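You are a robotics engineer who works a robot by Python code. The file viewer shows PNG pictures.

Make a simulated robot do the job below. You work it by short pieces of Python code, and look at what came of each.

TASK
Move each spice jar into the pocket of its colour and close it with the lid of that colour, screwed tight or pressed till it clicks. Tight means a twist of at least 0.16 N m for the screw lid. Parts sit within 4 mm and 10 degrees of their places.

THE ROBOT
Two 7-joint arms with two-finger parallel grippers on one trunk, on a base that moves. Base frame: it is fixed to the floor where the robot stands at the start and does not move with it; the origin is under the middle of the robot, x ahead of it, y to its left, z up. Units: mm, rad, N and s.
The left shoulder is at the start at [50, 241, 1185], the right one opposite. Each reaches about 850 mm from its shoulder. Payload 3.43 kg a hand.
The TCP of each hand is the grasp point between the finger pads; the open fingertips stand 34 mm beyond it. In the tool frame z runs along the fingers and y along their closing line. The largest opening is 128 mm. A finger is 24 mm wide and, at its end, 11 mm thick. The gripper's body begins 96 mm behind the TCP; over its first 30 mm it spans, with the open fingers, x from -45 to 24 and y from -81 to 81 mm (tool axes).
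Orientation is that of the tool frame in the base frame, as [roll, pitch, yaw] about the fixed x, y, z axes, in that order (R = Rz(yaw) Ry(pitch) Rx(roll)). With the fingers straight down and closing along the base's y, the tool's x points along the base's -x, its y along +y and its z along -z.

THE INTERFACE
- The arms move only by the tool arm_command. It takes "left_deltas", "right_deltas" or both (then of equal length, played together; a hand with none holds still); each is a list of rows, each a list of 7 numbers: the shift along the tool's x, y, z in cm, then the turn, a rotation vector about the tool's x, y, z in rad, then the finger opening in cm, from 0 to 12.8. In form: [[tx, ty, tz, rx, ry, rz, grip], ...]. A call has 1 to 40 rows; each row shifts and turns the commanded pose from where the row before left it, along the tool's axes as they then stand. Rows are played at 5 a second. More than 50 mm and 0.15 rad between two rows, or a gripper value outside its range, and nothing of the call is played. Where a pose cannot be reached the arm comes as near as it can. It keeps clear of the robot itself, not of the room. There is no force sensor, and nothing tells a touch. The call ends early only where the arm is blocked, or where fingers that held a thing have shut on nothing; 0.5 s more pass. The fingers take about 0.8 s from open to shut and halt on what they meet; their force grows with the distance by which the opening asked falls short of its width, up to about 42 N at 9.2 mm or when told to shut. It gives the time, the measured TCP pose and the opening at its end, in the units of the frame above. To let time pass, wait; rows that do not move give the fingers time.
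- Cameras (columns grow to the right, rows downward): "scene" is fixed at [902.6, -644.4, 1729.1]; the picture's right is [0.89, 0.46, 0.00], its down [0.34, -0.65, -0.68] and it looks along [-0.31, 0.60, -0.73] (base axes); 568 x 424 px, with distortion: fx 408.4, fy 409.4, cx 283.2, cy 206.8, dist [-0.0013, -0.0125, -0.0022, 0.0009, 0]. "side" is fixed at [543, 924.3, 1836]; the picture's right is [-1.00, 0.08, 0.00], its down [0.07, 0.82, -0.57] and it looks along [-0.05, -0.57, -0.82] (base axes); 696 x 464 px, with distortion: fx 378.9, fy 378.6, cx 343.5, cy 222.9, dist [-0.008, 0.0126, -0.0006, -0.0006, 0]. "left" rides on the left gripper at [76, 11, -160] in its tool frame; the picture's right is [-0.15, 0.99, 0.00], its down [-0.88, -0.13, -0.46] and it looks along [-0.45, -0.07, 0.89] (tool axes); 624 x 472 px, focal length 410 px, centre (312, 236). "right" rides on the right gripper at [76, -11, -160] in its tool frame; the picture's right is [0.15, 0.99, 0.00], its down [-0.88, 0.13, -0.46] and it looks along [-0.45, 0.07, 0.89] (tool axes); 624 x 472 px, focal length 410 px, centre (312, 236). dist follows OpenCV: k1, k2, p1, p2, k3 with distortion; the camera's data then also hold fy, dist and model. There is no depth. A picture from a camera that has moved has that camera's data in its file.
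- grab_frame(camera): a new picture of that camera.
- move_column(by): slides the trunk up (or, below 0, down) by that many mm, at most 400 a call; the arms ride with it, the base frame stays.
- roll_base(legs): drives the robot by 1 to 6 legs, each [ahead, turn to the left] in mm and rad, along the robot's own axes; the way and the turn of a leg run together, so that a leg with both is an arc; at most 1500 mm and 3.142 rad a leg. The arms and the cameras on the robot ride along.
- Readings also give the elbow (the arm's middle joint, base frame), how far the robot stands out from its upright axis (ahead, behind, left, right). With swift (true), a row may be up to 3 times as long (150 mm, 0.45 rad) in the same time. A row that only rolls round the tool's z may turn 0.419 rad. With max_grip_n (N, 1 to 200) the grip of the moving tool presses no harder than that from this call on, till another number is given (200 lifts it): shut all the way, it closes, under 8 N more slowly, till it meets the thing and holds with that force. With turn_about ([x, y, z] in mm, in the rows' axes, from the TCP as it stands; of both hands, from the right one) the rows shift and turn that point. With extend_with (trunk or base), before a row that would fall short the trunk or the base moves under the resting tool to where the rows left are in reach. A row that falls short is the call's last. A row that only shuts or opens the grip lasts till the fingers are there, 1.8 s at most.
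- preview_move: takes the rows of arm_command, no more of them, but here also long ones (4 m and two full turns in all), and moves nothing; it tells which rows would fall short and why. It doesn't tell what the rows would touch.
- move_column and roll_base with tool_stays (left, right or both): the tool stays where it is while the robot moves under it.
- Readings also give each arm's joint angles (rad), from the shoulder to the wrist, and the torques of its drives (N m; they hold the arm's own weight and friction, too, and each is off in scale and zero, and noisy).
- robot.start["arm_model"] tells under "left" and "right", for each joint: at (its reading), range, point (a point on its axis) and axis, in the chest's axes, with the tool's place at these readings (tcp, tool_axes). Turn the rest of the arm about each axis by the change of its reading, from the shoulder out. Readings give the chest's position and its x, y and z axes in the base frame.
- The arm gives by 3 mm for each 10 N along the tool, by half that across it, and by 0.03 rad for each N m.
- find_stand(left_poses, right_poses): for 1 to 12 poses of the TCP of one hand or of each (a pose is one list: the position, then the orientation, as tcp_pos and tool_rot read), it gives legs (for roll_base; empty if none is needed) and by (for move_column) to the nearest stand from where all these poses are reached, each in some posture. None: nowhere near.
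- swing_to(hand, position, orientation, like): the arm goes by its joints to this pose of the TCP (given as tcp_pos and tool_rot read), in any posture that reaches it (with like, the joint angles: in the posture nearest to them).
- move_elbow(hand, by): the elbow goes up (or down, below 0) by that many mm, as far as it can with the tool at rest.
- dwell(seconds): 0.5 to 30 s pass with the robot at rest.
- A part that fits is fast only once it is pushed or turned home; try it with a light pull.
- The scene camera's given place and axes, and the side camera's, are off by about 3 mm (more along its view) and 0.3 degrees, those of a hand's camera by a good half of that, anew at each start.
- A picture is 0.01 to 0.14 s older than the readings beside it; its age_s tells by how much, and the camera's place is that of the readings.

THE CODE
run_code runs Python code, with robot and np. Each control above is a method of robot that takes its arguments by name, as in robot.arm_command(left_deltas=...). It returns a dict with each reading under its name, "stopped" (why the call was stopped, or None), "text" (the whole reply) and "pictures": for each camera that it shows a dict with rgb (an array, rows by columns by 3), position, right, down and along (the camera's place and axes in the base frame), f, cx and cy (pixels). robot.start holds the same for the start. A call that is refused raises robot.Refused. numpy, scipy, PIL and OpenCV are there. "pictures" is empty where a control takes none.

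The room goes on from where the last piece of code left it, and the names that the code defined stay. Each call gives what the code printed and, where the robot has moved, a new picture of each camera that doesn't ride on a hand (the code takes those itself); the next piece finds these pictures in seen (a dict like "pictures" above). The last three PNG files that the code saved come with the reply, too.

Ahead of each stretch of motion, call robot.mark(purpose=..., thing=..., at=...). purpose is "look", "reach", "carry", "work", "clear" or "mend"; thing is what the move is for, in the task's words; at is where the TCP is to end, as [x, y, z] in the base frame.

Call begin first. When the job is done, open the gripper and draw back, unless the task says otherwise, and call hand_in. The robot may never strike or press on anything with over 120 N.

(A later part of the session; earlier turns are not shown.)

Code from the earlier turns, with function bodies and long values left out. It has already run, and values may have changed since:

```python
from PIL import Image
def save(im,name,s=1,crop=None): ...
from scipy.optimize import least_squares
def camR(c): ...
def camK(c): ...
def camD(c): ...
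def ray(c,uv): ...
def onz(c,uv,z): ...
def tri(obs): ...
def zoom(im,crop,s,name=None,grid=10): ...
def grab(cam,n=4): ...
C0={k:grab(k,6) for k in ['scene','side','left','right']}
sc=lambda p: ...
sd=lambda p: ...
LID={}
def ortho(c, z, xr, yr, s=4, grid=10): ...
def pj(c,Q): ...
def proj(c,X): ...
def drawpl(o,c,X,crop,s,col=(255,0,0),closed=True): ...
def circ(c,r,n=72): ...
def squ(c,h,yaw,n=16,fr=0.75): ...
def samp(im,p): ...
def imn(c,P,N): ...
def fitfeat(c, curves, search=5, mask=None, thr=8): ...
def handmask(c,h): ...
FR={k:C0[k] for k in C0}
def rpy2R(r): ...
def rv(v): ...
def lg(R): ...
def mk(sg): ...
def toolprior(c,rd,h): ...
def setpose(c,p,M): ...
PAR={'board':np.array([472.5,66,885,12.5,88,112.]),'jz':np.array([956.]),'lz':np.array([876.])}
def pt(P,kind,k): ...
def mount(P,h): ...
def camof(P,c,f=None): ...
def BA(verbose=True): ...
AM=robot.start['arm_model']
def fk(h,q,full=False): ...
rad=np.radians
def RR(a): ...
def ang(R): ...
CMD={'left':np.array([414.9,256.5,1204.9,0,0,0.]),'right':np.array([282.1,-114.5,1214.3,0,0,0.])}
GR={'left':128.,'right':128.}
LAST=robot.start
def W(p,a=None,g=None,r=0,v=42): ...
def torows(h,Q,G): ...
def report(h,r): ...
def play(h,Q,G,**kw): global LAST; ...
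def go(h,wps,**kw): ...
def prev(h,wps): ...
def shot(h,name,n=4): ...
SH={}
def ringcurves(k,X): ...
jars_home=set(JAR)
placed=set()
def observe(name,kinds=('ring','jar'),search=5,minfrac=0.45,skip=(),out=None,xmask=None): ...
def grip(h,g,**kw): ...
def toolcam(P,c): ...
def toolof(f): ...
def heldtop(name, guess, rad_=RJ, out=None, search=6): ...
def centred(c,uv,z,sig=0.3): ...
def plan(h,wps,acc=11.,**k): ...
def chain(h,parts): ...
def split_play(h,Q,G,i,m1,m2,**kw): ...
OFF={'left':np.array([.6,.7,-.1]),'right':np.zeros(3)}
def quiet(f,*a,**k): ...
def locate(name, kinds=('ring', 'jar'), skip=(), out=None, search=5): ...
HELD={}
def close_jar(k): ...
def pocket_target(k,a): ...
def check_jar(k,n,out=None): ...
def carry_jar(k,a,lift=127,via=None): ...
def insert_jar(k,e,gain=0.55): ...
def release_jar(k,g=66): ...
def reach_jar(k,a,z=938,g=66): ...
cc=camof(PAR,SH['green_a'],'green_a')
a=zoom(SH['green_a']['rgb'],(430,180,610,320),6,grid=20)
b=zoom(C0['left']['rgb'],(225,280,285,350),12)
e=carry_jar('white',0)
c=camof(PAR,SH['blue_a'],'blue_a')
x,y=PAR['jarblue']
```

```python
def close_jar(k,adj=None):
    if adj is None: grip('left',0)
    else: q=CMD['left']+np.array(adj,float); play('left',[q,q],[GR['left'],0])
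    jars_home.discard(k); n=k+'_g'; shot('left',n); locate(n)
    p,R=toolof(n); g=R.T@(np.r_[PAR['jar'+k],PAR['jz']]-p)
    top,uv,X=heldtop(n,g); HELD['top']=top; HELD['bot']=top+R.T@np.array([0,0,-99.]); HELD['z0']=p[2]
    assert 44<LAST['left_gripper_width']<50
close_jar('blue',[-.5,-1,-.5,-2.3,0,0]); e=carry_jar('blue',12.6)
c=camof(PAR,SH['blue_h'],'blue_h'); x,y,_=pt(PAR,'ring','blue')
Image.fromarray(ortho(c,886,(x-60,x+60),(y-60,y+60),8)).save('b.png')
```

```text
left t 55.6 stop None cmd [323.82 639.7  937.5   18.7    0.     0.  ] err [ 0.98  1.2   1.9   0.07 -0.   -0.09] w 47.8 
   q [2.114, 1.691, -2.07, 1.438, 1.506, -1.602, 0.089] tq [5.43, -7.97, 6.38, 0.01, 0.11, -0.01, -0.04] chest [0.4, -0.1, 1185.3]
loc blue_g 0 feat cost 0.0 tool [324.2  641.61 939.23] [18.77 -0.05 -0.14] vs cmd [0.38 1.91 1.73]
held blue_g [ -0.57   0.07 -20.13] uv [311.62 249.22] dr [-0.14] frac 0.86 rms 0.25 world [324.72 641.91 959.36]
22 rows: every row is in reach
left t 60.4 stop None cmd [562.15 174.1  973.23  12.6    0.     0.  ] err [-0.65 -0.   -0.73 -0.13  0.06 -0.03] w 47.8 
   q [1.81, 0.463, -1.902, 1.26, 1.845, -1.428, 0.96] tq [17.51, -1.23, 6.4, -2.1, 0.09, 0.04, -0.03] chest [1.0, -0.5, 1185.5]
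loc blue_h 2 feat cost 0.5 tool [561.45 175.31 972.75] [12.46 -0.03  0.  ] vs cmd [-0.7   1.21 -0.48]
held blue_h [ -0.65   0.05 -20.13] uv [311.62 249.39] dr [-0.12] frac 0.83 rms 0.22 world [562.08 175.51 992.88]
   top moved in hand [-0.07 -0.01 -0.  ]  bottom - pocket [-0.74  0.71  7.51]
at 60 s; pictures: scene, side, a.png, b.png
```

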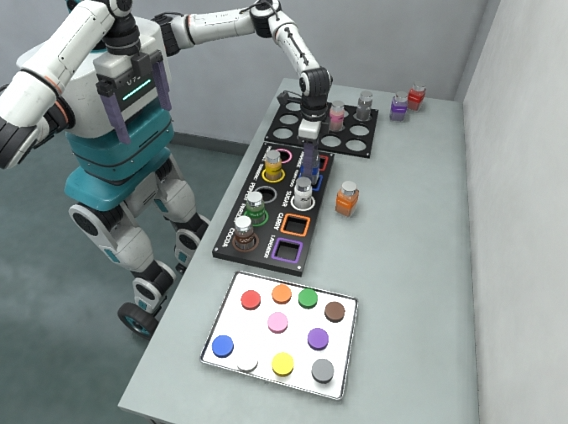

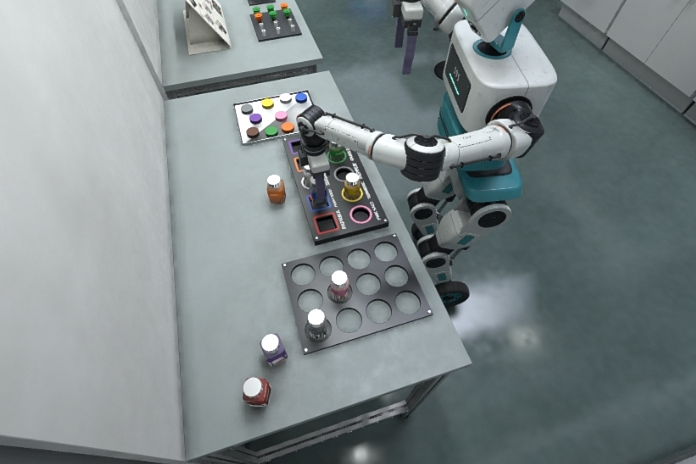

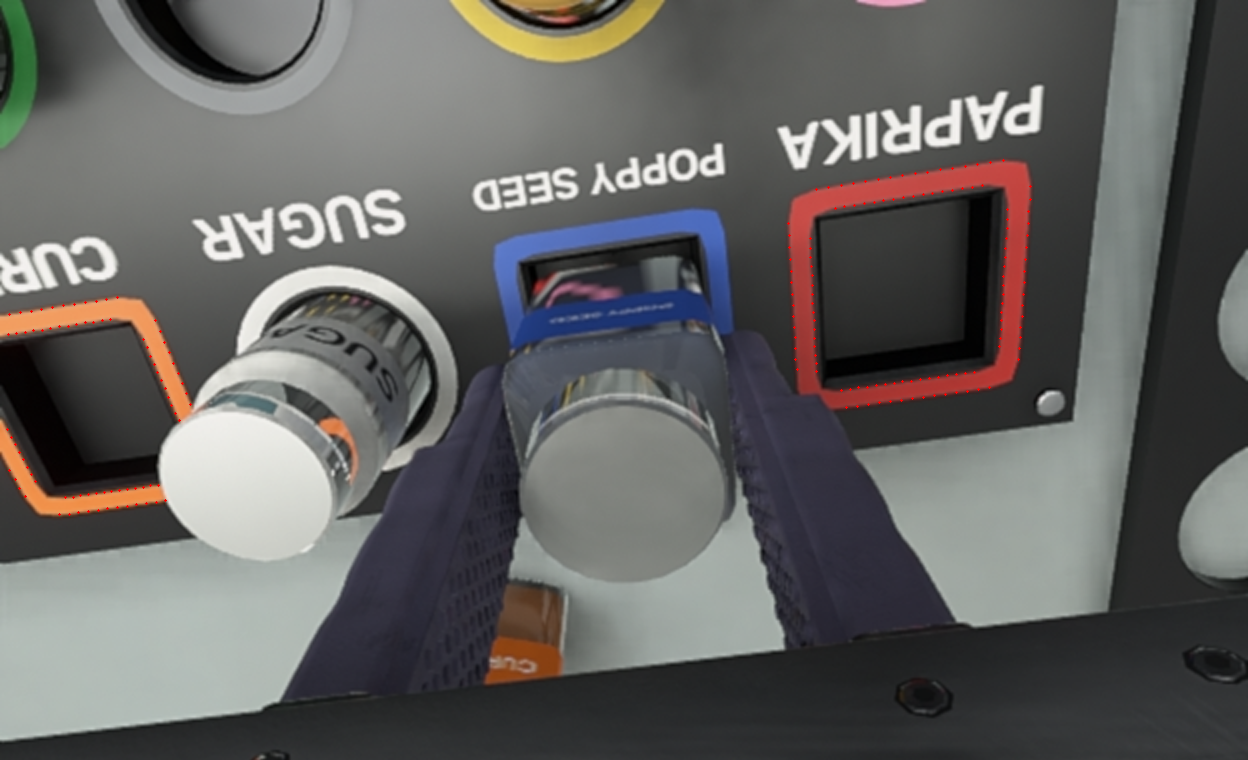

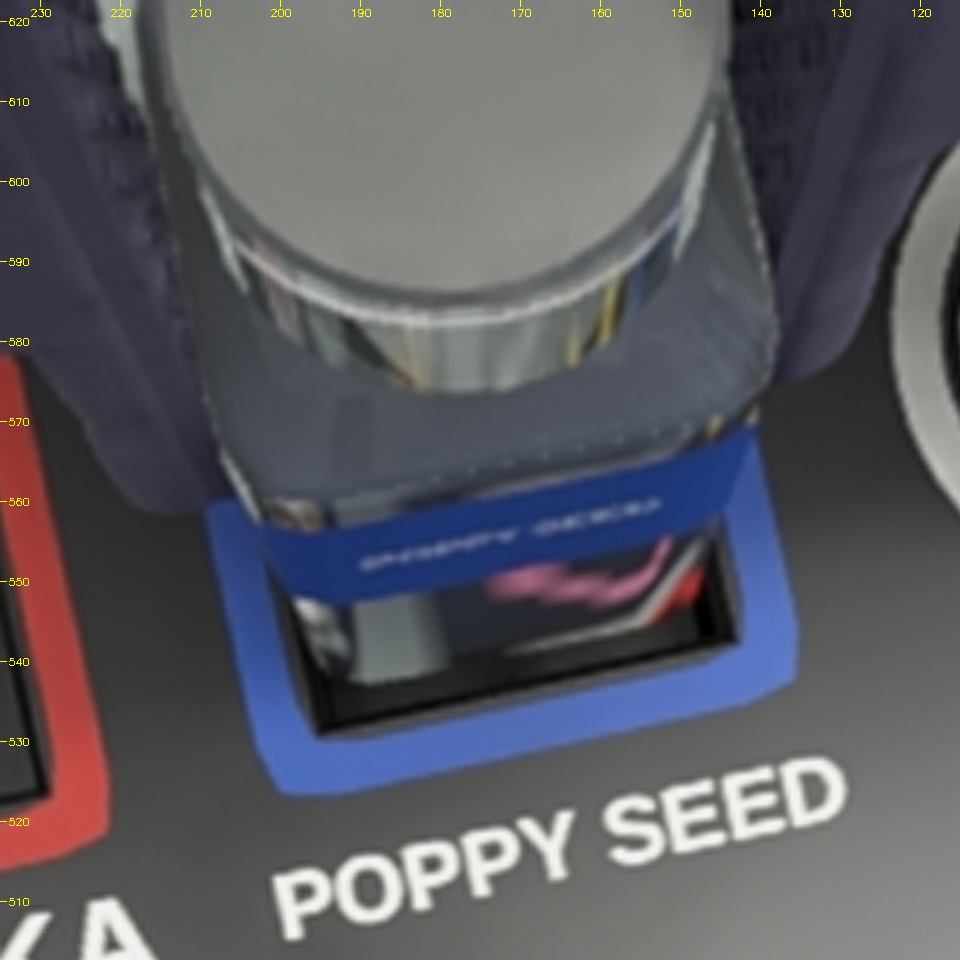

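```python
insert_jar('blue',e); release_jar('blue',64); reach_jar('pink',25,g=64)
close_jar('pink'); e=carry_jar('pink',10,lift=90)
insert_jar('pink',e); release_jar('pink',66)
```

```text
left t 61.6 stop None cmd [562.56 173.71 943.53  12.6    0.     0.  ] err [ 0.24  0.49  0.67 -0.25  0.06 -0.26] w 47.8 
   q [1.775, 0.456, -1.944, 1.264, 1.838, -1.361, 0.962] tq [15.64, -0.43, 5.55, -2.22, 0.07, -0.24, -0.08] chest [0.8, -0.6, 1185.4]
loc blue_i 1 feat cost 1.5 tool [561.48 174.3  943.91] [12.38  0.01 -0.19] vs cmd [-1.08  0.59  0.38]
held blue_i [ -0.66   0.05 -20.13] uv [311.6  249.43] dr [-0.11] frac 0.85 rms 0.23 world [562.1  174.55 964.05]
   top moved in hand [-0.09 -0.02  0.  ]  bottom - pocket [ -0.61  -0.56 -21.32]
left t 62.3 stop None cmd [562.56 173.71 943.53  12.6    0.     0.  ] err [-2.06  0.99 -0.53 -0.25  0.06 -0.21] w 63.7 
   q [1.775, 0.459, -1.944, 1.267, 1.836, -1.36, 0.962] tq [16.46, -0.94, 5.79, -1.9, 0.08, 0.02, 0.0] chest [0.9, -0.5, 1185.3]
loc blue_r 1 feat cost 0.9 tool [560.59 175.61 942.62] [12.39  0.   -0.18] vs cmd [-1.97  1.89 -0.91]
held blue_r [ -1.69  -1.15 -20.13] uv [308.96 252.08] dr [0.05] frac 0.81 rms 0.23 world [562.47 174.9  962.75]
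17 rows: every row is in reach
left t 66.1 stop None cmd [518.78 484.49 938.    25.     0.     0.  ] err [ 1.82 -0.29 -1.3  -0.27 -0.29  0.15] w 63.7 
   q [1.812, 1.018, -2.019, 1.168, 1.785, -1.403, 0.534] tq [13.39, -2.58, 5.76, -1.45, 0.01, 0.05, 0.03] chest [0.9, -0.5, 1185.3]
loc pink_a 1 feat cost 0.4 tool [519.89 484.48 935.62] [24.76 -0.28  0.16] vs cmd [ 1.11 -0.01 -2.38]
left t 67.3 stop None cmd [518.78 484.49 938.    25.     0.     0.  ] err [ 1.72  0.01 -1.2  -0.27 -0.17  0.15] w 47.2 
   q [1.812, 1.018, -2.019, 1.168, 1.785, -1.403, 0.536] tq [13.22, -2.86, 5.72, -1.49, 0.15, 0.01, -0.03] chest [0.9, -0.5, 1185.3]
loc pink_g 0 feat cost 0.0 tool [519.78 485.09 935.7 ] [24.77 -0.2   0.15] vs cmd [ 1.   0.6 -2.3]
held pink_g [  0.94   0.17 -23.66] uv [311.33 250.22] dr [-0.24] frac 0.68 rms 0.17 world [518.95 484.83 959.36]
14 rows: every row is in reach
left t 70.6 stop None cmd [434.84 236.33 969.7   10.     0.     0.  ] err [ 0.56  0.77 -2.7   0.06  0.06 -0.15] w 47.2 
   q [1.932, 0.885, -1.96, 1.908, 1.754, -1.398, 1.138] tq [12.65, -2.17, 6.6, -1.89, 0.06, 0.06, -0.06] chest [-0.4, 0.8, 1184.5]
loc pink_h 1 feat cost 0.5 tool [434.88 236.68 967.43] [10.08 -0.06 -0.15] vs cmd [ 0.04  0.34 -2.27]
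held pink_h [  0.73   0.12 -23.66] uv [311.27 250.73] dr [-0.06] frac 0.76 rms 0.28 world [434.16 236.73 991.09]
   top moved in hand [-0.22 -0.06 -0.  ]  bottom - pocket [ 0.01 -0.37  5.72]
left t 71.8 stop None cmd [434.84 236.53 940.    10.     0.     0.  ] err [ 1.76  0.97  0.8   0.   -0.23 -0.09] w 47.2 
   q [1.894, 0.874, -2.004, 1.901, 1.714, -1.335, 1.14] tq [12.26, -1.69, 5.63, -1.47, -0.38, 0.13, 0.03] chest [-0.8, 0.6, 1184.9]
loc pink_i 0 feat cost 0.0 tool [435.78 237.64 940.54] [10.04 -0.17 -0.06] vs cmd [0.94 1.1  0.54]
held pink_i [  0.73   0.16 -23.66] uv [311.39 250.71] dr [-0.13] frac 0.67 rms 0.24 world [435.1  237.71 964.2 ]
   top moved in hand [-0.21 -0.01 -0.  ]  bottom - pocket [  0.73   0.69 -21.17]
left t 72.5 stop None cmd [434.84 236.53 940.    10.     0.     0.  ] err [ 1.46  1.57 -0.7   0.12 -0.23  0.03] w 66.6 
   q [1.89, 0.876, -2.005, 1.902, 1.71, -1.333, 1.141] tq [12.21, -2.68, 6.35, -1.3, 0.15, -0.01, 0.02] chest [-0.5, 0.8, 1184.8]
loc pink_r 0 feat cost 0.0 tool [435.34 238.61 938.95] [10.12 -0.31 -0.05] vs cmd [ 0.5   2.08 -1.05]
held pink_r [ -0.27  -0.94 -23.66] uv [308.92 253.34] dr [0.15] frac 0.64 rms 0.27 world [435.89 237.77 962.62]
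at 73 s; pictures: scene, side, b.png, a.png
```

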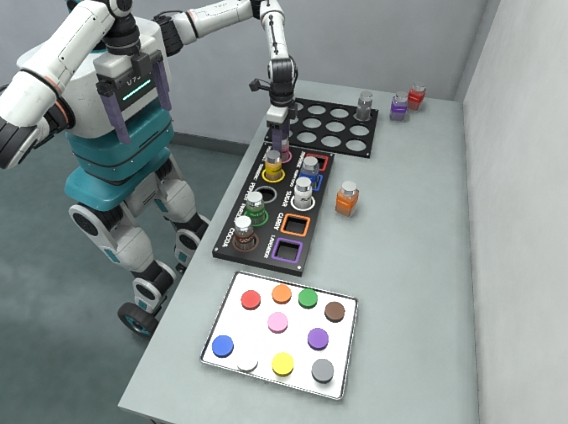

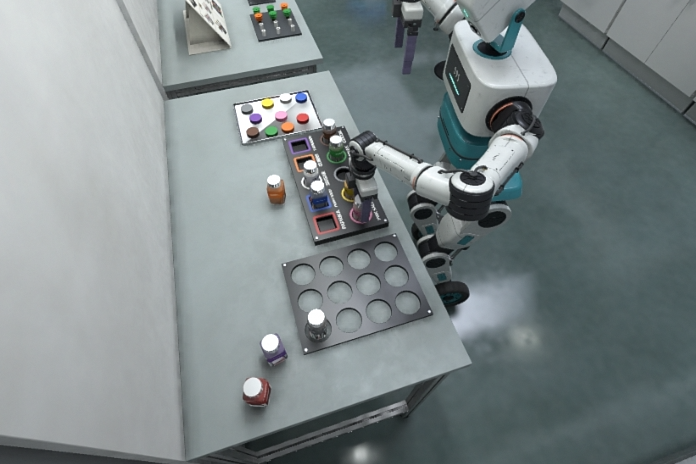

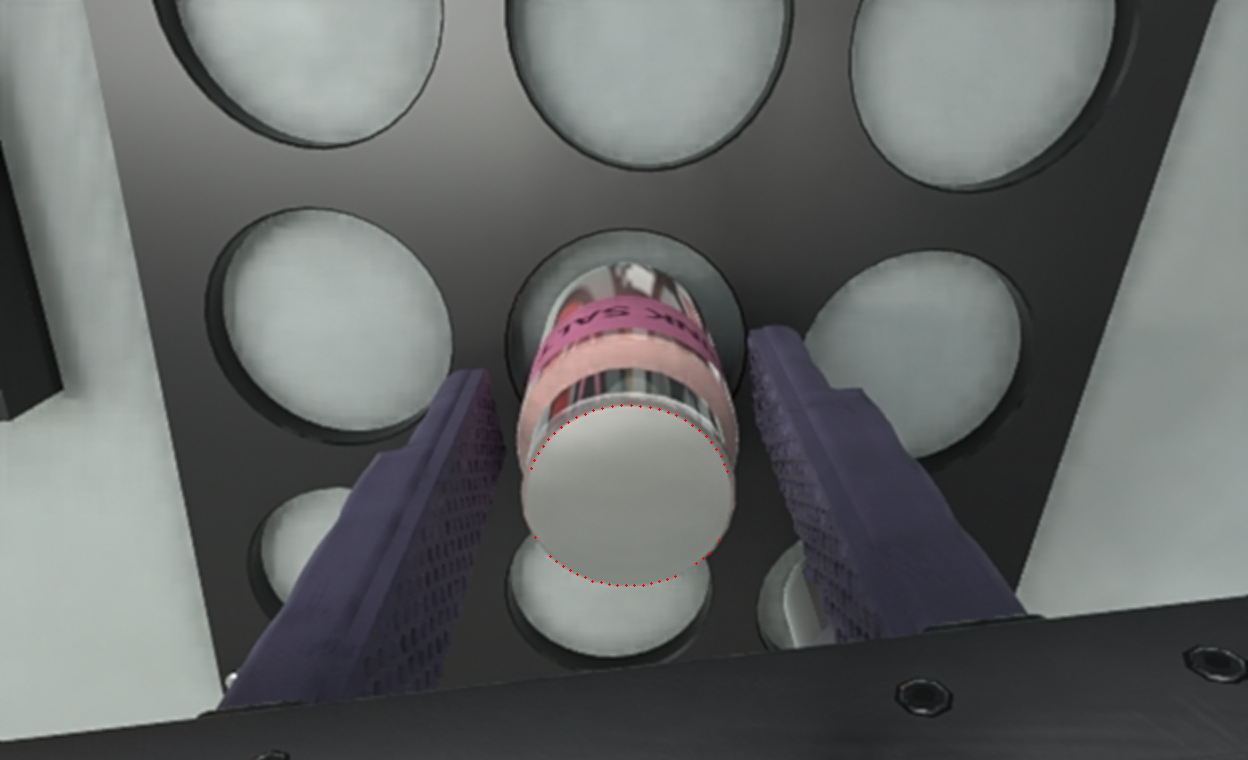

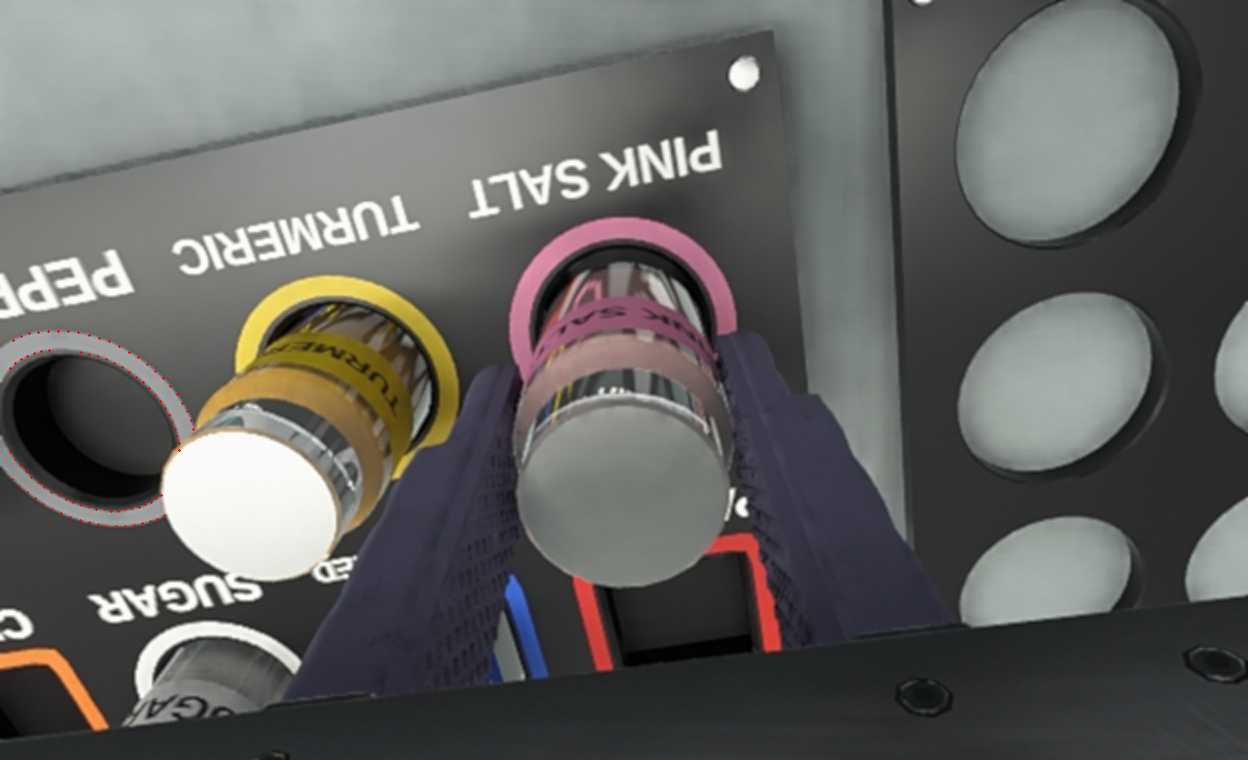

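```python
cs=camof(PAR,FR['scene']);cd=camof(PAR,FR['side'])
def sym(a,b):
    s=least_squares(lambda x:np.r_[proj(cs,[x[0],-x[1],x[2]])[0]-a,proj(cd,x)[0]-b],[100,150,860.]); return s.x,s.fun
print('hip front',sym((107,201),(470,191)),'hip back',sym((64,185),(521,188)))
print('hip axis',sym((84,222),(492,218)),'knee',sym((145,291),(435,262)),'wheel',sym((138,325),(447,298)))
print('belly',onz(cs,[(118,186),(163,150)],900),onz(cs,[(112,165),(171,140)],980))
print('thigh',onz(cs,[(142,230)],650))
def ik(h,P,R,q0):
    lo,hi=np.array(AM[h]['range']).T
    def f(q):
        p,T=fk(h,q); return np.r_[p-P,300*lg(T.T@R),0.5*(q-q0)[:6]]
    s=least_squares(f,np.clip(q0,lo+.02,hi-.02),bounds=(lo+.01,hi-.01)); return s.x,np.linalg.norm(s.fun[:6])
def test(h,stand,name,p,a):
    Rb=rv([0,0,rad(stand[2])]); P=Rb.T@(np.array(p,float)-[stand[0],stand[1],1185]); R=Rb.T@RR(np.r_[np.atleast_1d(a),0,0][:3])
    w=P-236*R[:,2]; d=np.linalg.norm(w-[50,241 if h=='left' else -241,0])
    q,e=ik(h,P,R,np.array([1.85,.7,-1.95,1.4,1.8,-1.4,.9]) if h=='left' else np.array([1.85,.7,-1.2,1.4,-1.3,1.4,-.9]))
    print(name,p,a,'d',round(d),'q',q,'err',round(e,1))
st=(158,50,-7.5)
for nm,p,a in [('orange',[695,136,938],2),('or pocket',[601,3,943],12.5),('grey',[583,586,938],25),('grey p',[473,65,943],-10),('grey p',[473,65,1065],-10),('purple',[692,639,938],26),('purple',[692,639,1065],26),('pu p',[620,-83,1065],12.5),('red',[727,733,930],(80,30)),('red',[727,733,1000],(80,30)),('red p',[543,261,935],(102.5,30)),('red p',[543,261,1000],(102.5,30)),('red',[727,733,930],(-10,30)),('red p',[543,261,935],(-77.5,30))]: test('left',st,nm,p,a)
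st=(158,50,13)
for k in LID: test('right',st,k,np.r_[PAR['lid'+k],898].round(),0); test('right',st,'   pocket',np.r_[pt(PAR,'ring',k)[:2],1030].round(),0)
```

```text
hip front (array([ 49.23, 142.89, 845.93]), array([-0.  ,  0.01,  0.  , -0.01])) hip back (array([-127.35,  146.87,  841.72]), array([ 0.05, -1.27, -0.33,  1.33]))
hip axis (array([-45.89, 189.73, 745.22]), array([-0.01,  0.4 ,  0.13, -0.43])) knee (array([ 95.85, 183.42, 431.85]), array([ 0.  ,  0.11,  0.05, -0.13])) wheel (array([-23.72, 211.85, 103.67]), array([ 0.02,  0.32,  0.15, -0.35]))
belly [[  86.81 -113.79  900.  ]
 [  99.57   75.32  900.  ]] [[  92.94 -109.95  980.  ]
 [ 168.78   52.99  980.  ]]
thigh [[ 64.31 -78.99 650.  ]]
orange [695, 136, 938] 2 d 479 q [ 1.78  0.5  -1.93  1.47  1.79 -1.34  1.07] err 0.0
or pocket [601, 3, 943] 12.5 d 457 q [ 1.78  0.22 -1.85  1.58  1.78 -1.34  1.66] err 0.0
grey [583, 586, 938] 25 d 459 q [ 1.87  1.63 -1.89  1.58  1.55 -1.55  0.52] err 0.0
grey p [473, 65, 943] -10 d 319 q [ 1.84  0.4  -1.84  2.17  1.69 -1.3   1.68] err 0.0
grey p [473, 65, 1065] -10 d 340 q [ 2.07  0.44 -1.65  2.09  2.03 -1.47  1.57] err 0.0
purple [692, 639, 938] 26 d 577 q [ 1.79  1.17 -2.03  0.81  1.81 -1.45  0.19] err 0.0
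purple [692, 639, 1065] 26 d 588 q [ 2.06  1.09 -2.02  0.69  1.72 -1.73  0.14] err 0.0
pu p [620, -83, 1065] 12.5 d 540 q [ 1.94 -0.08 -1.73  1.1   1.98 -1.57  1.51] err 0.0
red [727, 733, 930] (80, 30) d 577 q [ 1.76  1.1  -2.2   0.81  1.43 -1.14  1.34] err 0.0
red [727, 733, 1000] (80, 30) d 575 q [ 1.93  1.11 -2.18  0.82  1.38 -1.29  1.27] err 0.0
red p [543, 261, 935] (102.5, 30) d 360 q [ 2.24  0.34 -2.56  1.96  2.03 -1.28  2.99] err 17.7
red p [543, 261, 1000] (102.5, 30) d 357 q [ 2.4   0.37 -2.52  2.02  2.11 -1.37  2.99] err 0.0
red [727, 733, 930] (-10, 30) d 602 q [ 1.51  1.26 -1.8   0.48  2.25 -1.1  -0.98] err 0.0
red p [543, 261, 935] (-77.5, 30) d 297 q [ 1.81  1.55 -1.99  2.26  1.76 -0.98 -0.61] err 0.0
red [ 606. -243.  898.] 0 d 356 q [ 1.45  1.41 -1.61  2.03 -1.66  1.44 -2.29] err 0.0
   pocket [ 544.  261. 1030.] 0 d 525 q [ 1.77 -0.16 -1.55  1.21 -1.39  1.63 -1.54] err 0.0
orange [ 663. -196.  898.] 0 d 406 q [ 1.47  1.17 -1.61  1.82 -1.64  1.45 -2.26] err 0.0
   pocket [ 601.    3. 1030.] 0 d 392 q [ 1.74  0.67 -1.52  1.88 -1.39  1.68 -1.69] err 0.0
green [ 723. -178.  898.] 0 d 465 q [ 1.49  0.99 -1.61  1.54 -1.61  1.46 -2.36] err 0.0
   pocket [ 492.  -21. 1030.] 0 d 289 q [ 1.76  0.77 -1.46  2.29 -1.3   1.66 -1.37] err 0.0
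brown [ 792. -181.  898.] 0 d 534 q [ 1.49  0.8  -1.6   1.15 -1.59  1.47 -2.57] err 0.0
   pocket [ 511. -107. 1030.] 0 d 271 q [ 1.73  1.11 -1.42  2.35 -1.3   1.73 -1.64] err 0.0
pink [ 689. -265.  898.] 0 d 441 q [ 1.46  1.25 -1.6   1.66 -1.62  1.45 -2.5 ] err 0.0
   pocket [ 434.  237. 1030.] 0 d 453 q [ 1.82 -0.14 -1.52  1.6  -1.33  1.58 -1.17] err 0.0
purple [ 785. -258.  898.] 0 d 533 q [ 1.48  0.95 -1.59  1.15 -1.58  1.46 -2.71] err 0.0
   pocket [ 620.  -83. 1030.] 0 d 379 q [ 1.72  0.92 -1.49  1.93 -1.41  1.72 -1.89] err 0.0
blue [ 609. -368.  898.] 0 d 402 q [ 1.44  1.63 -1.61  1.84 -1.61  1.41 -2.7 ] err 0.0
   pocket [ 563.  175. 1030.] 0 d 468 q [ 1.76  0.13 -1.55  1.53 -1.38  1.63 -1.51] err 0.0
white [ 672. -371.  898.] 0 d 459 q [ 1.45  1.44 -1.59  1.57 -1.59  1.43 -2.78] err 0.0
   pocket [ 582.   89. 1030.] 0 d 423 q [ 1.75  0.4  -1.53  1.75 -1.38  1.65 -1.56] err 0.0
yellow [ 742. -343.  898.] 0 d 513 q [ 1.46  1.19 -1.58  1.28 -1.58  1.45 -2.82] err 0.0
   pocket [ 453.  151. 1030.] 0 d 386 q [ 1.8   0.14 -1.51  1.91 -1.32  1.58 -1.14] err 0.0
grey [ 822. -317.  898.] 0 d 581 q [ 1.47  0.86 -1.56  0.78 -1.57  1.47 -2.99] err 1.4
   pocket [ 472.   65. 1030.] 0 d 329 q [ 1.79  0.44 -1.49  2.14 -1.31  1.61 -1.2 ] err 0.0
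at 73 s; pictures: none, as the robot has not moved
```

```python
p=CMD['left'][:3].copy()
robot.mark(purpose='clear',thing='pink spice jar',at=[p[0],p[1],1060])
go('left',[W([p[0],p[1],1060],10,72)])
shot('left','pre_drive'); locate('pre_drive')
before=LAST
robot.mark(purpose='reach',thing='orange spice jar',at=[695,136,938])
r=robot.roll_base(legs=[[25,0.2],[128,0],[30,-0.33]]); LAST=r; print(r['text'])
shot('left','post_drive'); observe('post_drive',out='a.png',search=10)
```

```text
left t 74.2 stop None cmd [ 434.84  236.53 1060.     10.      0.      0.  ] err [ 1.16  0.87 -1.1   0.   -0.11 -0.09] w 72.4 
   q [2.084, 0.866, -1.874, 1.84, 1.911, -1.578, 1.098] tq [11.7, -3.51, 5.94, -2.51, 0.13, -0.04, -0.01] chest [0.2, 0.9, 1185.8]
loc pre_drive 3 feat cost 0.9 tool [ 435.47  237.07 1058.61] [10.04 -0.17 -0.1 ] vs cmd [ 0.63  0.54 -1.39]
time: 77.4
left_tcp_pos: [641.0, 215.6, 1057.7]
left_tool_rot: [-3.139, -0.003, -3.093]
left_gripper_width: 72.4
left_joint angles: [2.08, 0.871, -1.873, 1.843, 1.909, -1.58, 1.091]
left_joint torques: [12.4, -2.83, 6.19, -1.92, 0.06, 0.09, -0.05]
left_elbow: [479.2, 464.3, 1284.3]
right_tcp_pos: [448.0, -115.8, 1214.1]
right_tool_rot: [3.14, 0.001, 3.023]
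right_gripper_width: 128.1
right_joint angles: [2.142, 0.572, -1.248, 1.955, -0.845, 1.913, -1.546]
right_joint torques: [9.23, -0.88, 3.56, -2.22, -0.08, -0.13, 0.22]
right_elbow: [407.4, -393.0, 1336.4]
trunk travel left (down, up): [-357.0, 45.0]
robot x, y, heading: [181.0, 29.2, -0.118]
stands out: [483.0, 280.0, 535.0, 458.0]
chest position: [181.2, 31.8, 1185.3]
chest axes: [[0.9931, -0.1171, 0.0001], [0.1171, 0.9931, -0.0006], [-0.0001, 0.0006, 1.0]]
post_drive ring orange [-0.25 -0.96] [-0.35 -1.19] 0.53 0.13 BAD
at 77 s; pictures: scene, side, a.png
```

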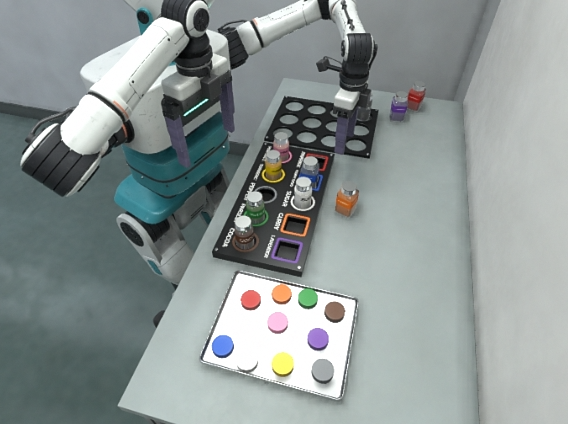

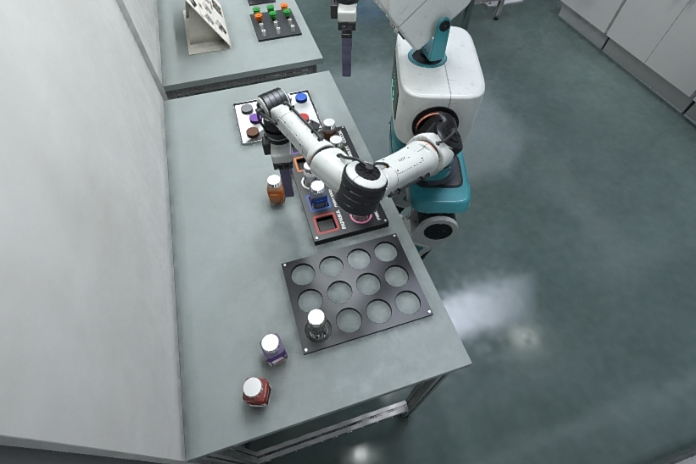

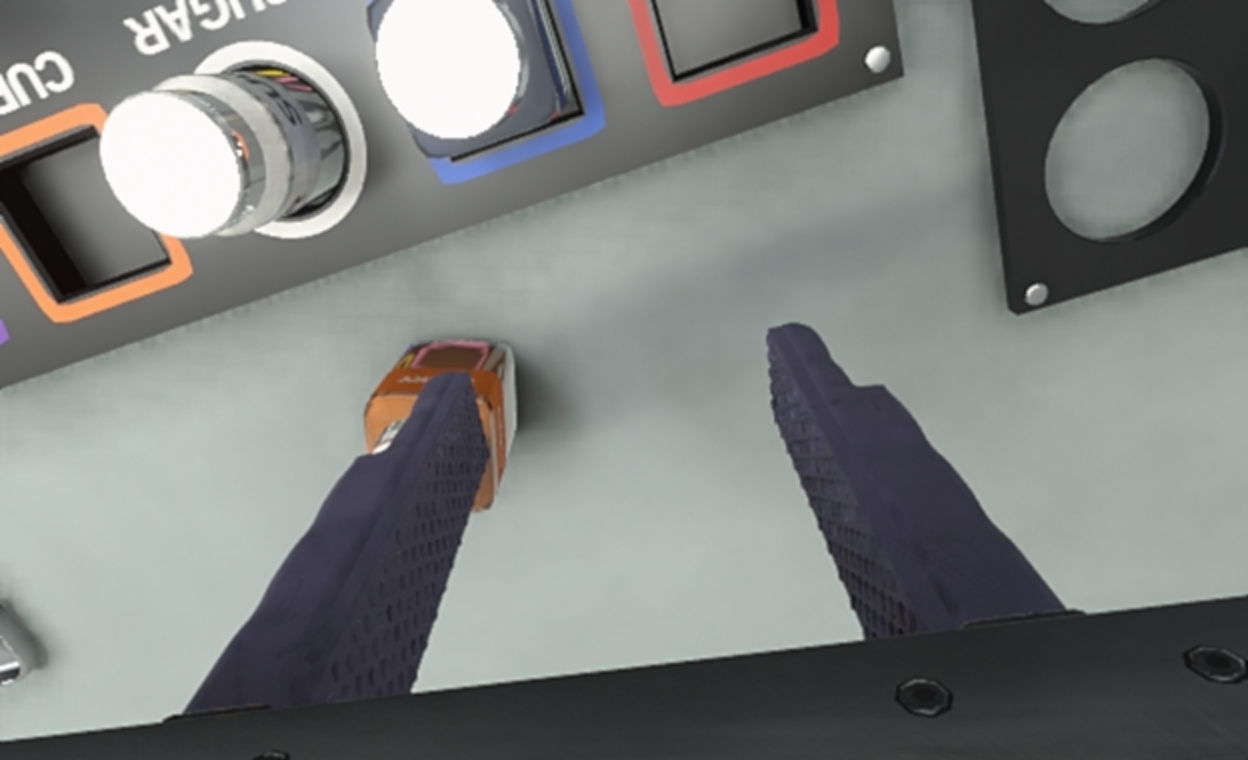

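```python
def yawof(c,a,b,z):
    A=onz(c,np.array([a,b],float),z); d=A[1]-A[0]; return np.degrees(np.arctan2(d[1],d[0]))-90
print(yawof(camof(PAR,FR['left'],'left'),(241,306.5),(268,306),900), yawof(camof(PAR,SH['post_drive']),(200,184),(245,185),900))
CMD['left']=np.array([640.7,215.2,1058.5,3.0,0,0])
ya=yawof(camof(PAR,SH['post_drive']),(200,184),(245,185),900); assert -12<ya<3
OFF['left']=np.zeros(3)
x,y=PAR['jarorange']
go('left',[W([x,y,1045],ya,72,r=40),W([x,y,938],ya,v=26)])
shot('left','orange_a'); locate('orange_a',out='b.png')
c=camof(PAR,SH['orange_a'],'orange_a')
Image.fromarray(ortho(c,925,(x-50,x+50),(y-50,y+50),8)).save('a.png')
```

```text
-7.144108993846459 -6.914421608202403
left t 79.6 stop None cmd [694.85 135.74 938.    -6.91   0.     0.  ] err [ 0.65 -2.24  0.4   0.12 -0.34 -0.21] w 72.4 
   q [1.791, 0.571, -1.916, 1.588, 1.761, -1.346, 0.96] tq [14.36, -1.49, 6.14, -1.68, 0.06, 0.06, -0.06] chest [181.5, 30.8, 1185.6]
loc orange_a 1 feat cost 0.3 tool [694.58 133.54 938.39] [-6.81 -0.3  -0.2 ] vs cmd [-0.27 -2.2   0.39]
at 80 s; pictures: scene, side, b.png, a.png
```

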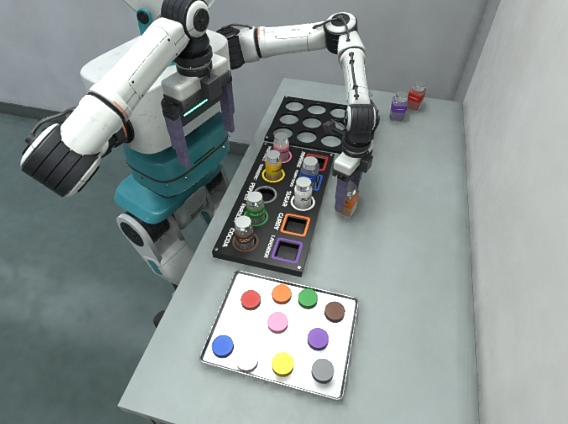

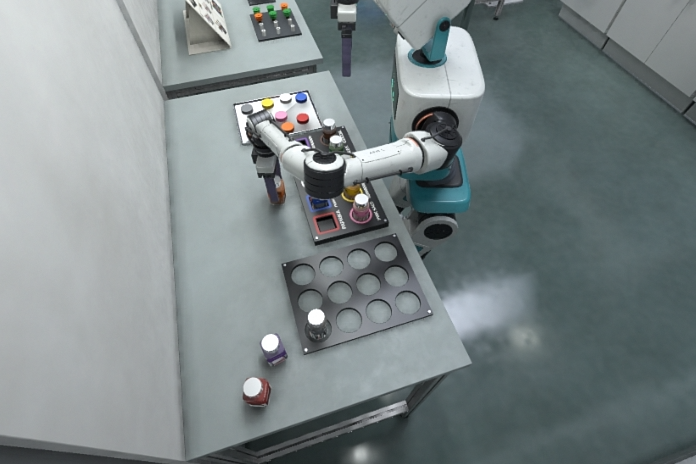

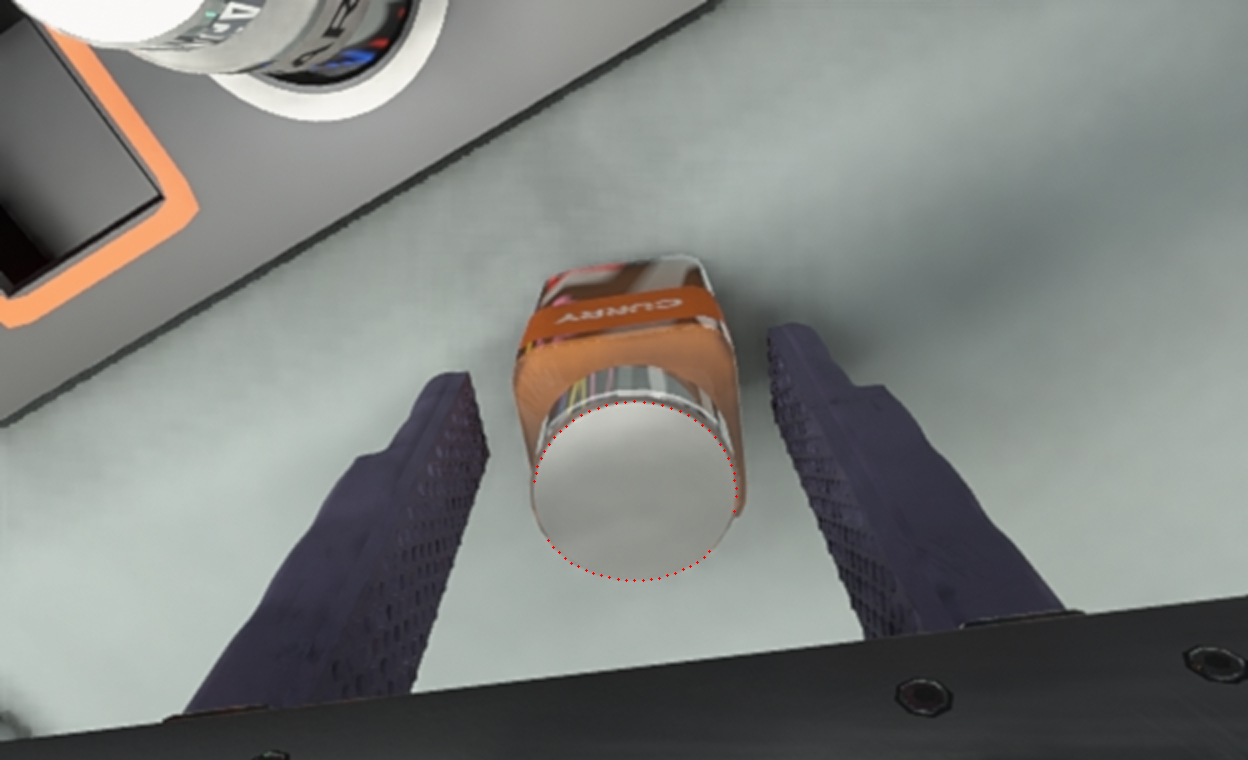

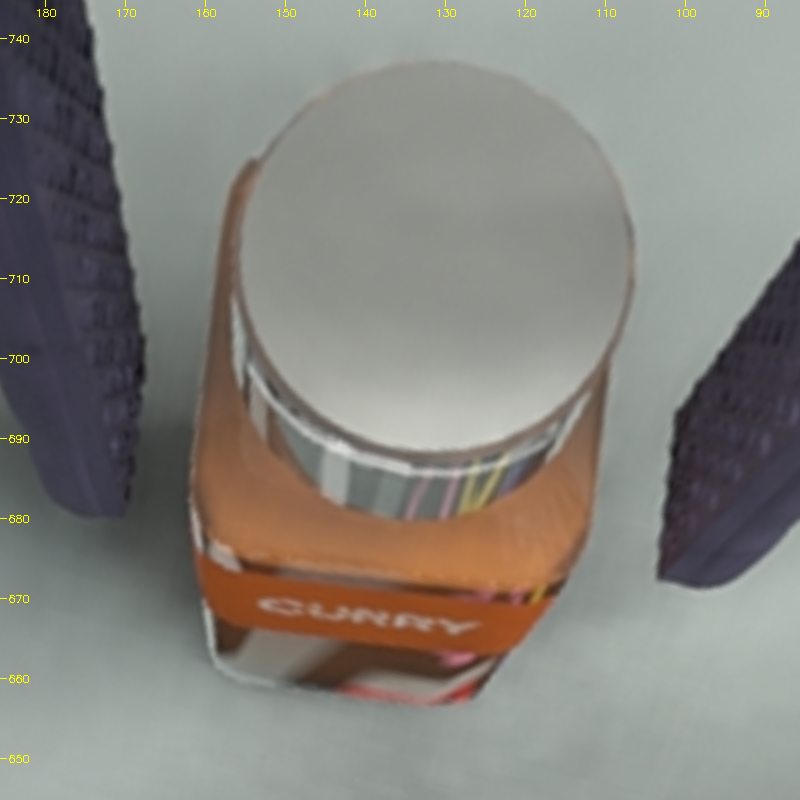

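```python
CMD['left']+=[0,-1.0,0,0,-.15,-.1]
close_jar('orange',[0,1.5,0,0,.15,.1]); e=carry_jar('orange',12.6)
insert_jar('orange',e); release_jar('orange',64); reach_jar('grey',25,g=64)
```

```text
left t 81.2 stop None cmd [694.85 136.24 938.    -6.91   0.     0.  ] err [ 0.85 -1.04 -0.3   0.    0.17 -0.03] w 47.6 
   q [1.794, 0.578, -1.918, 1.6, 1.752, -1.344, 0.967] tq [14.73, -1.16, 6.17, -1.53, 0.08, -0.04, 0.01] chest [181.5, 30.8, 1185.6]
loc orange_g 0 feat cost 0.0 tool [694.83 135.07 937.82] [-6.85  0.17 -0.05] vs cmd [-0.02 -1.17 -0.18]
held orange_g [ -0.15   0.17 -21.55] uv [311.73 250.02] dr [-0.21] frac 0.85 rms 0.27 world [694.94 135.25 959.36]
14 rows: every row is in reach
left t 84.4 stop None cmd [601.09   3.03 971.82  12.6    0.     0.  ] err [-0.89  0.37 -2.12 -0.48  0.23  0.09] w 47.6 
   q [1.922, 0.253, -1.911, 1.712, 1.881, -1.292, 1.688] tq [14.29, 0.74, 6.48, -2.64, 0.12, 0.0, -0.07] chest [181.7, 30.9, 1185.5]
loc orange_h 1 feat cost 0.3 tool [599.96   3.2  969.58] [12.19  0.16  0.14] vs cmd [-1.13  0.17 -2.24]
held orange_h [  0.61   0.31 -21.55] uv [311.8  248.26] dr [0.45] frac 0.68 rms 0.23 world [599.25   3.31 991.13]
   top moved in hand [ 0.76  0.14 -0.  ]  bottom - pocket [-0.96  0.41  5.76]
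left t 85.6 stop None cmd [601.62   2.81 942.12  12.6    0.     0.  ] err [-0.22  0.79  1.68 -0.48  0.34 -0.02] w 47.6 
   q [1.873, 0.246, -1.941, 1.71, 1.831, -1.251, 1.7] tq [12.51, 0.35, 5.38, -1.99, 0.11, 0.06, -0.11] chest [181.2, 30.9, 1185.6]
loc orange_i 1 feat cost 1.6 tool [601.36   3.53 942.71] [12.2   0.26  0.06] vs cmd [-0.26  0.73  0.6 ]
held orange_i [ -0.15   0.24 -21.55] uv [311.9 250. ] dr [-0.25] frac 0.76 rms 0.25 world [601.37   3.76 964.26]
   top moved in hand [-0.    0.07  0.  ]  bottom - pocket [  0.59   0.66 -21.11]
left t 86.4 stop None cmd [601.62   2.81 942.12  12.6    0.     0.  ] err [ 0.08  0.89 -0.52 -0.48  0.34  0.09] w 63.7 
   q [1.869, 0.244, -1.943, 1.712, 1.827, -1.248, 1.702] tq [14.12, 0.21, 5.97, -1.68, 0.03, 0.08, 0.02] chest [181.4, 30.9, 1185.4]
loc orange_r 1 feat cost 0.5 tool [601.47   3.77 941.05] [12.23  0.2   0.09] vs cmd [-0.15  0.96 -1.06]
held orange_r [ -1.4    0.2  -21.54] uv [312.28 252.79] dr [0.01] frac 0.81 rms 0.28 world [602.73   4.21 962.6 ]
23 rows: every row is in reach
left t 91.4 stop None cmd [582.6  585.43 938.    25.     0.     0.  ] err [ 0.7   1.17 -2.   -0.21 -0.17  0.03] w 63.7 
   q [2.129, 1.689, -2.105, 1.574, 1.51, -1.595, 0.45] tq [5.63, -7.29, 6.55, 0.21, 0.01, 0.0, -0.04] chest [181.5, 30.8, 1186.0]
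loc grey_a 1 feat cost 0.9 tool [583.35 587.45 935.37] [24.76 -0.22  0.02] vs cmd [ 0.76  2.02 -2.63]
at 91 s; pictures: scene, side, a.png, b.png
```

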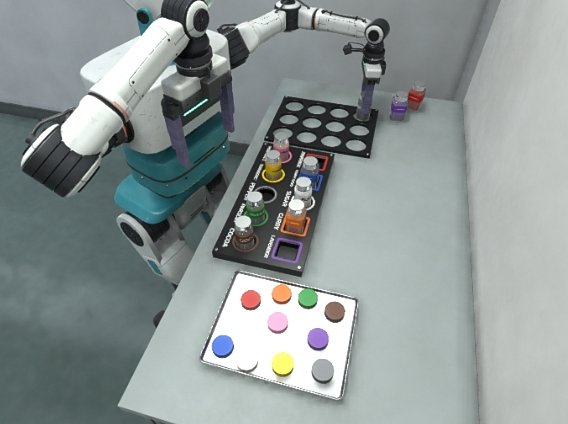

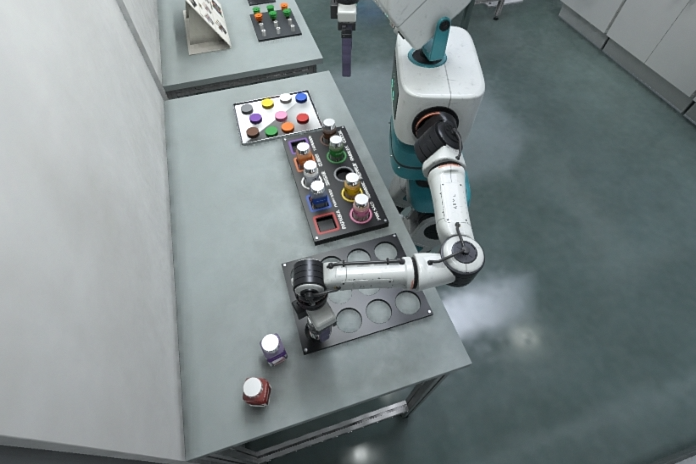

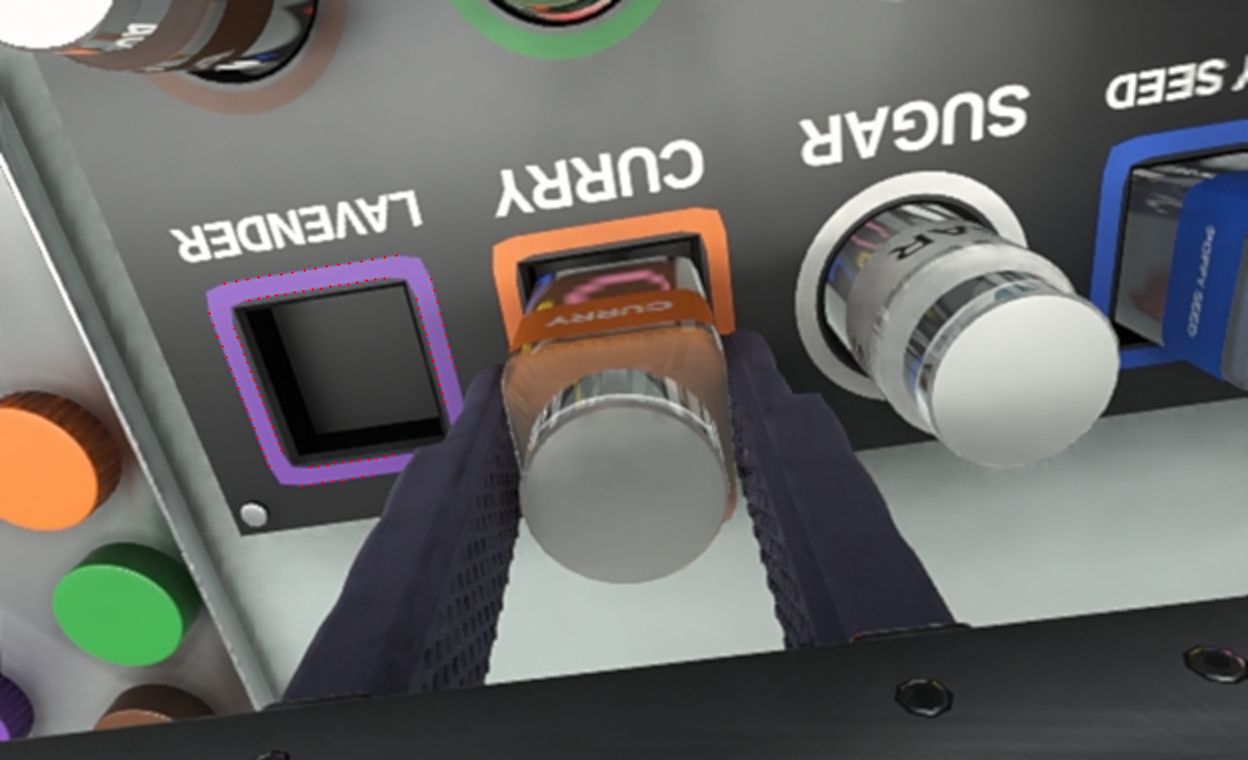

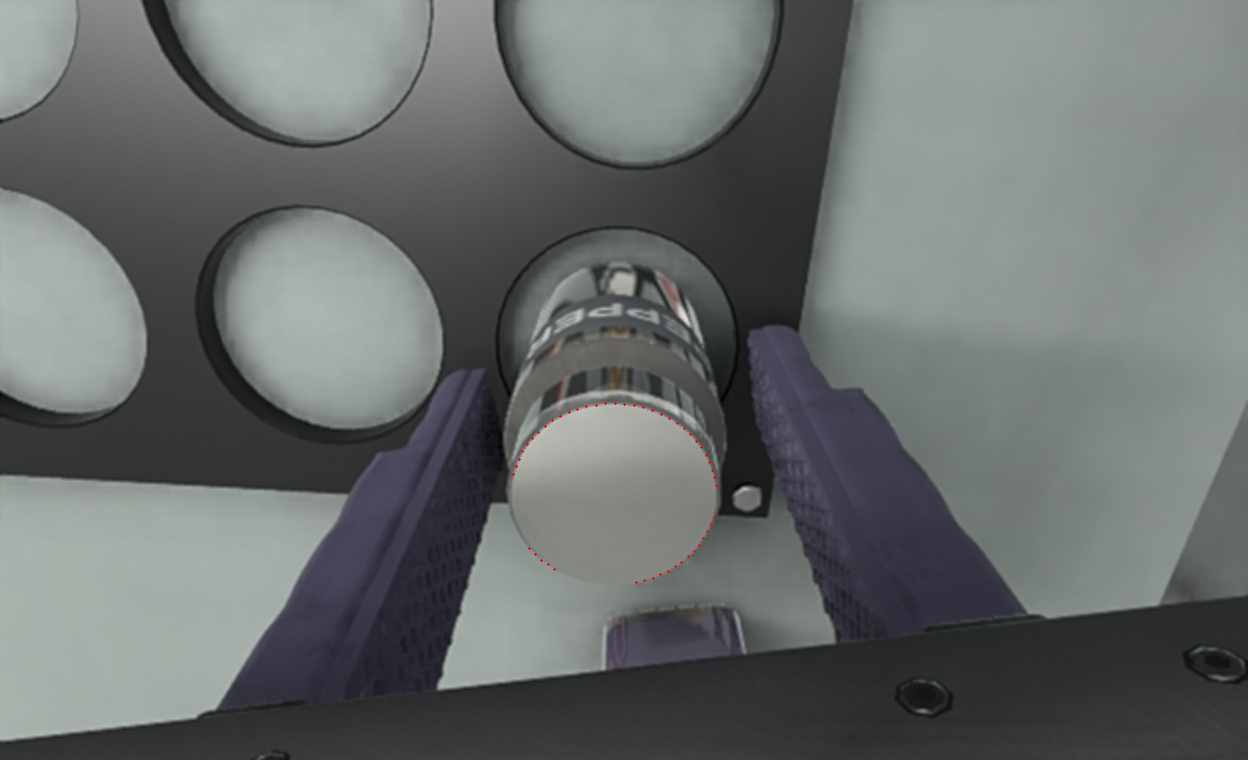

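```python
print('purple yaw',yawof(camof(PAR,SH['grey_a'],'grey_a'),(315,305.5),(360,301.7),860))
CMD['left'][3]-=0.2
close_jar('grey',[-.3,-1.2,1,.2,0,0])
CMD['right']=np.array([448.0,-115.8,1214.1,-6.75,0,0]); print(LAST['right_tcp_pos'],ang(rpy2R(LAST['right_tool_rot'])))
def play2(QL,GL,QR,GRr,**kw):
    global LAST
    n=max(len(QL),len(QR)); pad=lambda A:list(A)+[A[-1]]*(n-len(A)); QL,GL,QR,GRr=map(pad,(QL,GL,QR,GRr)); assert n<=40
    r=robot.arm_command(left_deltas=torows('left',QL,GL),right_deltas=torows('right',QR,GRr),**kw); LAST=r
    CMD['left']=np.array(QL[-1]);CMD['right']=np.array(QR[-1]);GR['left']=GL[-1];GR['right']=GRr[-1]
    report('left',r);report('right',r)
    if r['stopped']: print(r['text']); raise RuntimeError('stopped')
k='grey';a=-20
p=CMD['left'][:3].copy(); x,y=pocket_target(k,a); z0=HELD['z0']
wp=[W([p[0],p[1],z0+130],r=35),W([x,y,z0+130],a,r=30),W([x,y,z0+35],a,v=22)]
wr=[W([660,-330,1110],-6.75,64)]
assert 'every row' in prev('left',wp) and 'every row' in prev('right',wr)
robot.mark(purpose='carry',thing='grey spice jar',at=[x,y,z0+5])
play2(*plan('left',wp),*plan('right',wr))
e=check_jar(k,k+'_h','a.png')
shot('right','tray0'); zoom(SH['tray0']['rgb'],(0,0,624,380),3,'b.png',20)
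```

```text
purple yaw 22.143625824382212
left t 92.7 stop None cmd [582.3  584.23 939.    25.     0.     0.  ] err [ 1.7   1.97 -2.6   0.01 -0.23 -0.03] w 47.4 
   q [2.129, 1.689, -2.1, 1.58, 1.51, -1.599, 0.463] tq [5.33, -8.34, 6.37, -0.11, 0.03, -0.03, -0.01] chest [181.5, 30.8, 1186.0]
loc grey_g 0 feat cost 0.0 tool [583.56 586.22 936.21] [25.11 -0.22 -0.03] vs cmd [ 1.26  1.99 -2.79]
held grey_g [  1.7    0.12 -23.15] uv [310.89 247.88] dr [-0.28] frac 0.76 rms 0.23 world [582.04 585.66 959.36]
[449.1, -117.4, 1213.9] [-6.91  0.06  0.09]
23 rows: every row is in reach
12 rows: every row is in reach
left t 97.6 stop None cmd [473.63  64.23 971.21 -20.     0.     0.  ] err [ 1.97  1.17 -0.41  0.08 -0.   -0.26] w 47.4 
   q [2.037, 0.424, -1.915, 2.267, 1.824, -1.199, 1.491] tq [11.71, -0.34, 5.53, -1.76, 0.11, 0.06, 0.0] chest [181.6, 30.9, 1185.8]
right t 97.6 stop None cmd [ 660.   -330.   1110.     -6.75    0.      0.  ] err [ 0.6  -1.3   0.5  -0.04  0.06  0.09] w 64.1 
   q [2.0, 0.787, -1.73, 1.363, -1.306, 1.777, -2.564] tq [13.01, -2.52, 5.23, 0.18, -0.06, -0.2, 0.18] chest [181.6, 30.9, 1185.8]
loc grey_h 0 feat cost 0.0 tool [475.57  65.8  970.21] [-19.91  -0.02  -0.25] vs cmd [ 1.94  1.57 -1.  ]
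held grey_h [  1.5    0.2  -23.15] uv [311.19 248.3 ] dr [-0.19] frac 0.78 rms 0.24 world [474.27  66.59 993.36]
   top moved in hand [-0.2   0.08 -0.  ]  bottom - pocket [1.8  1.27 7.99]
at 98 s; pictures: scene, side, a.png, b.png
```

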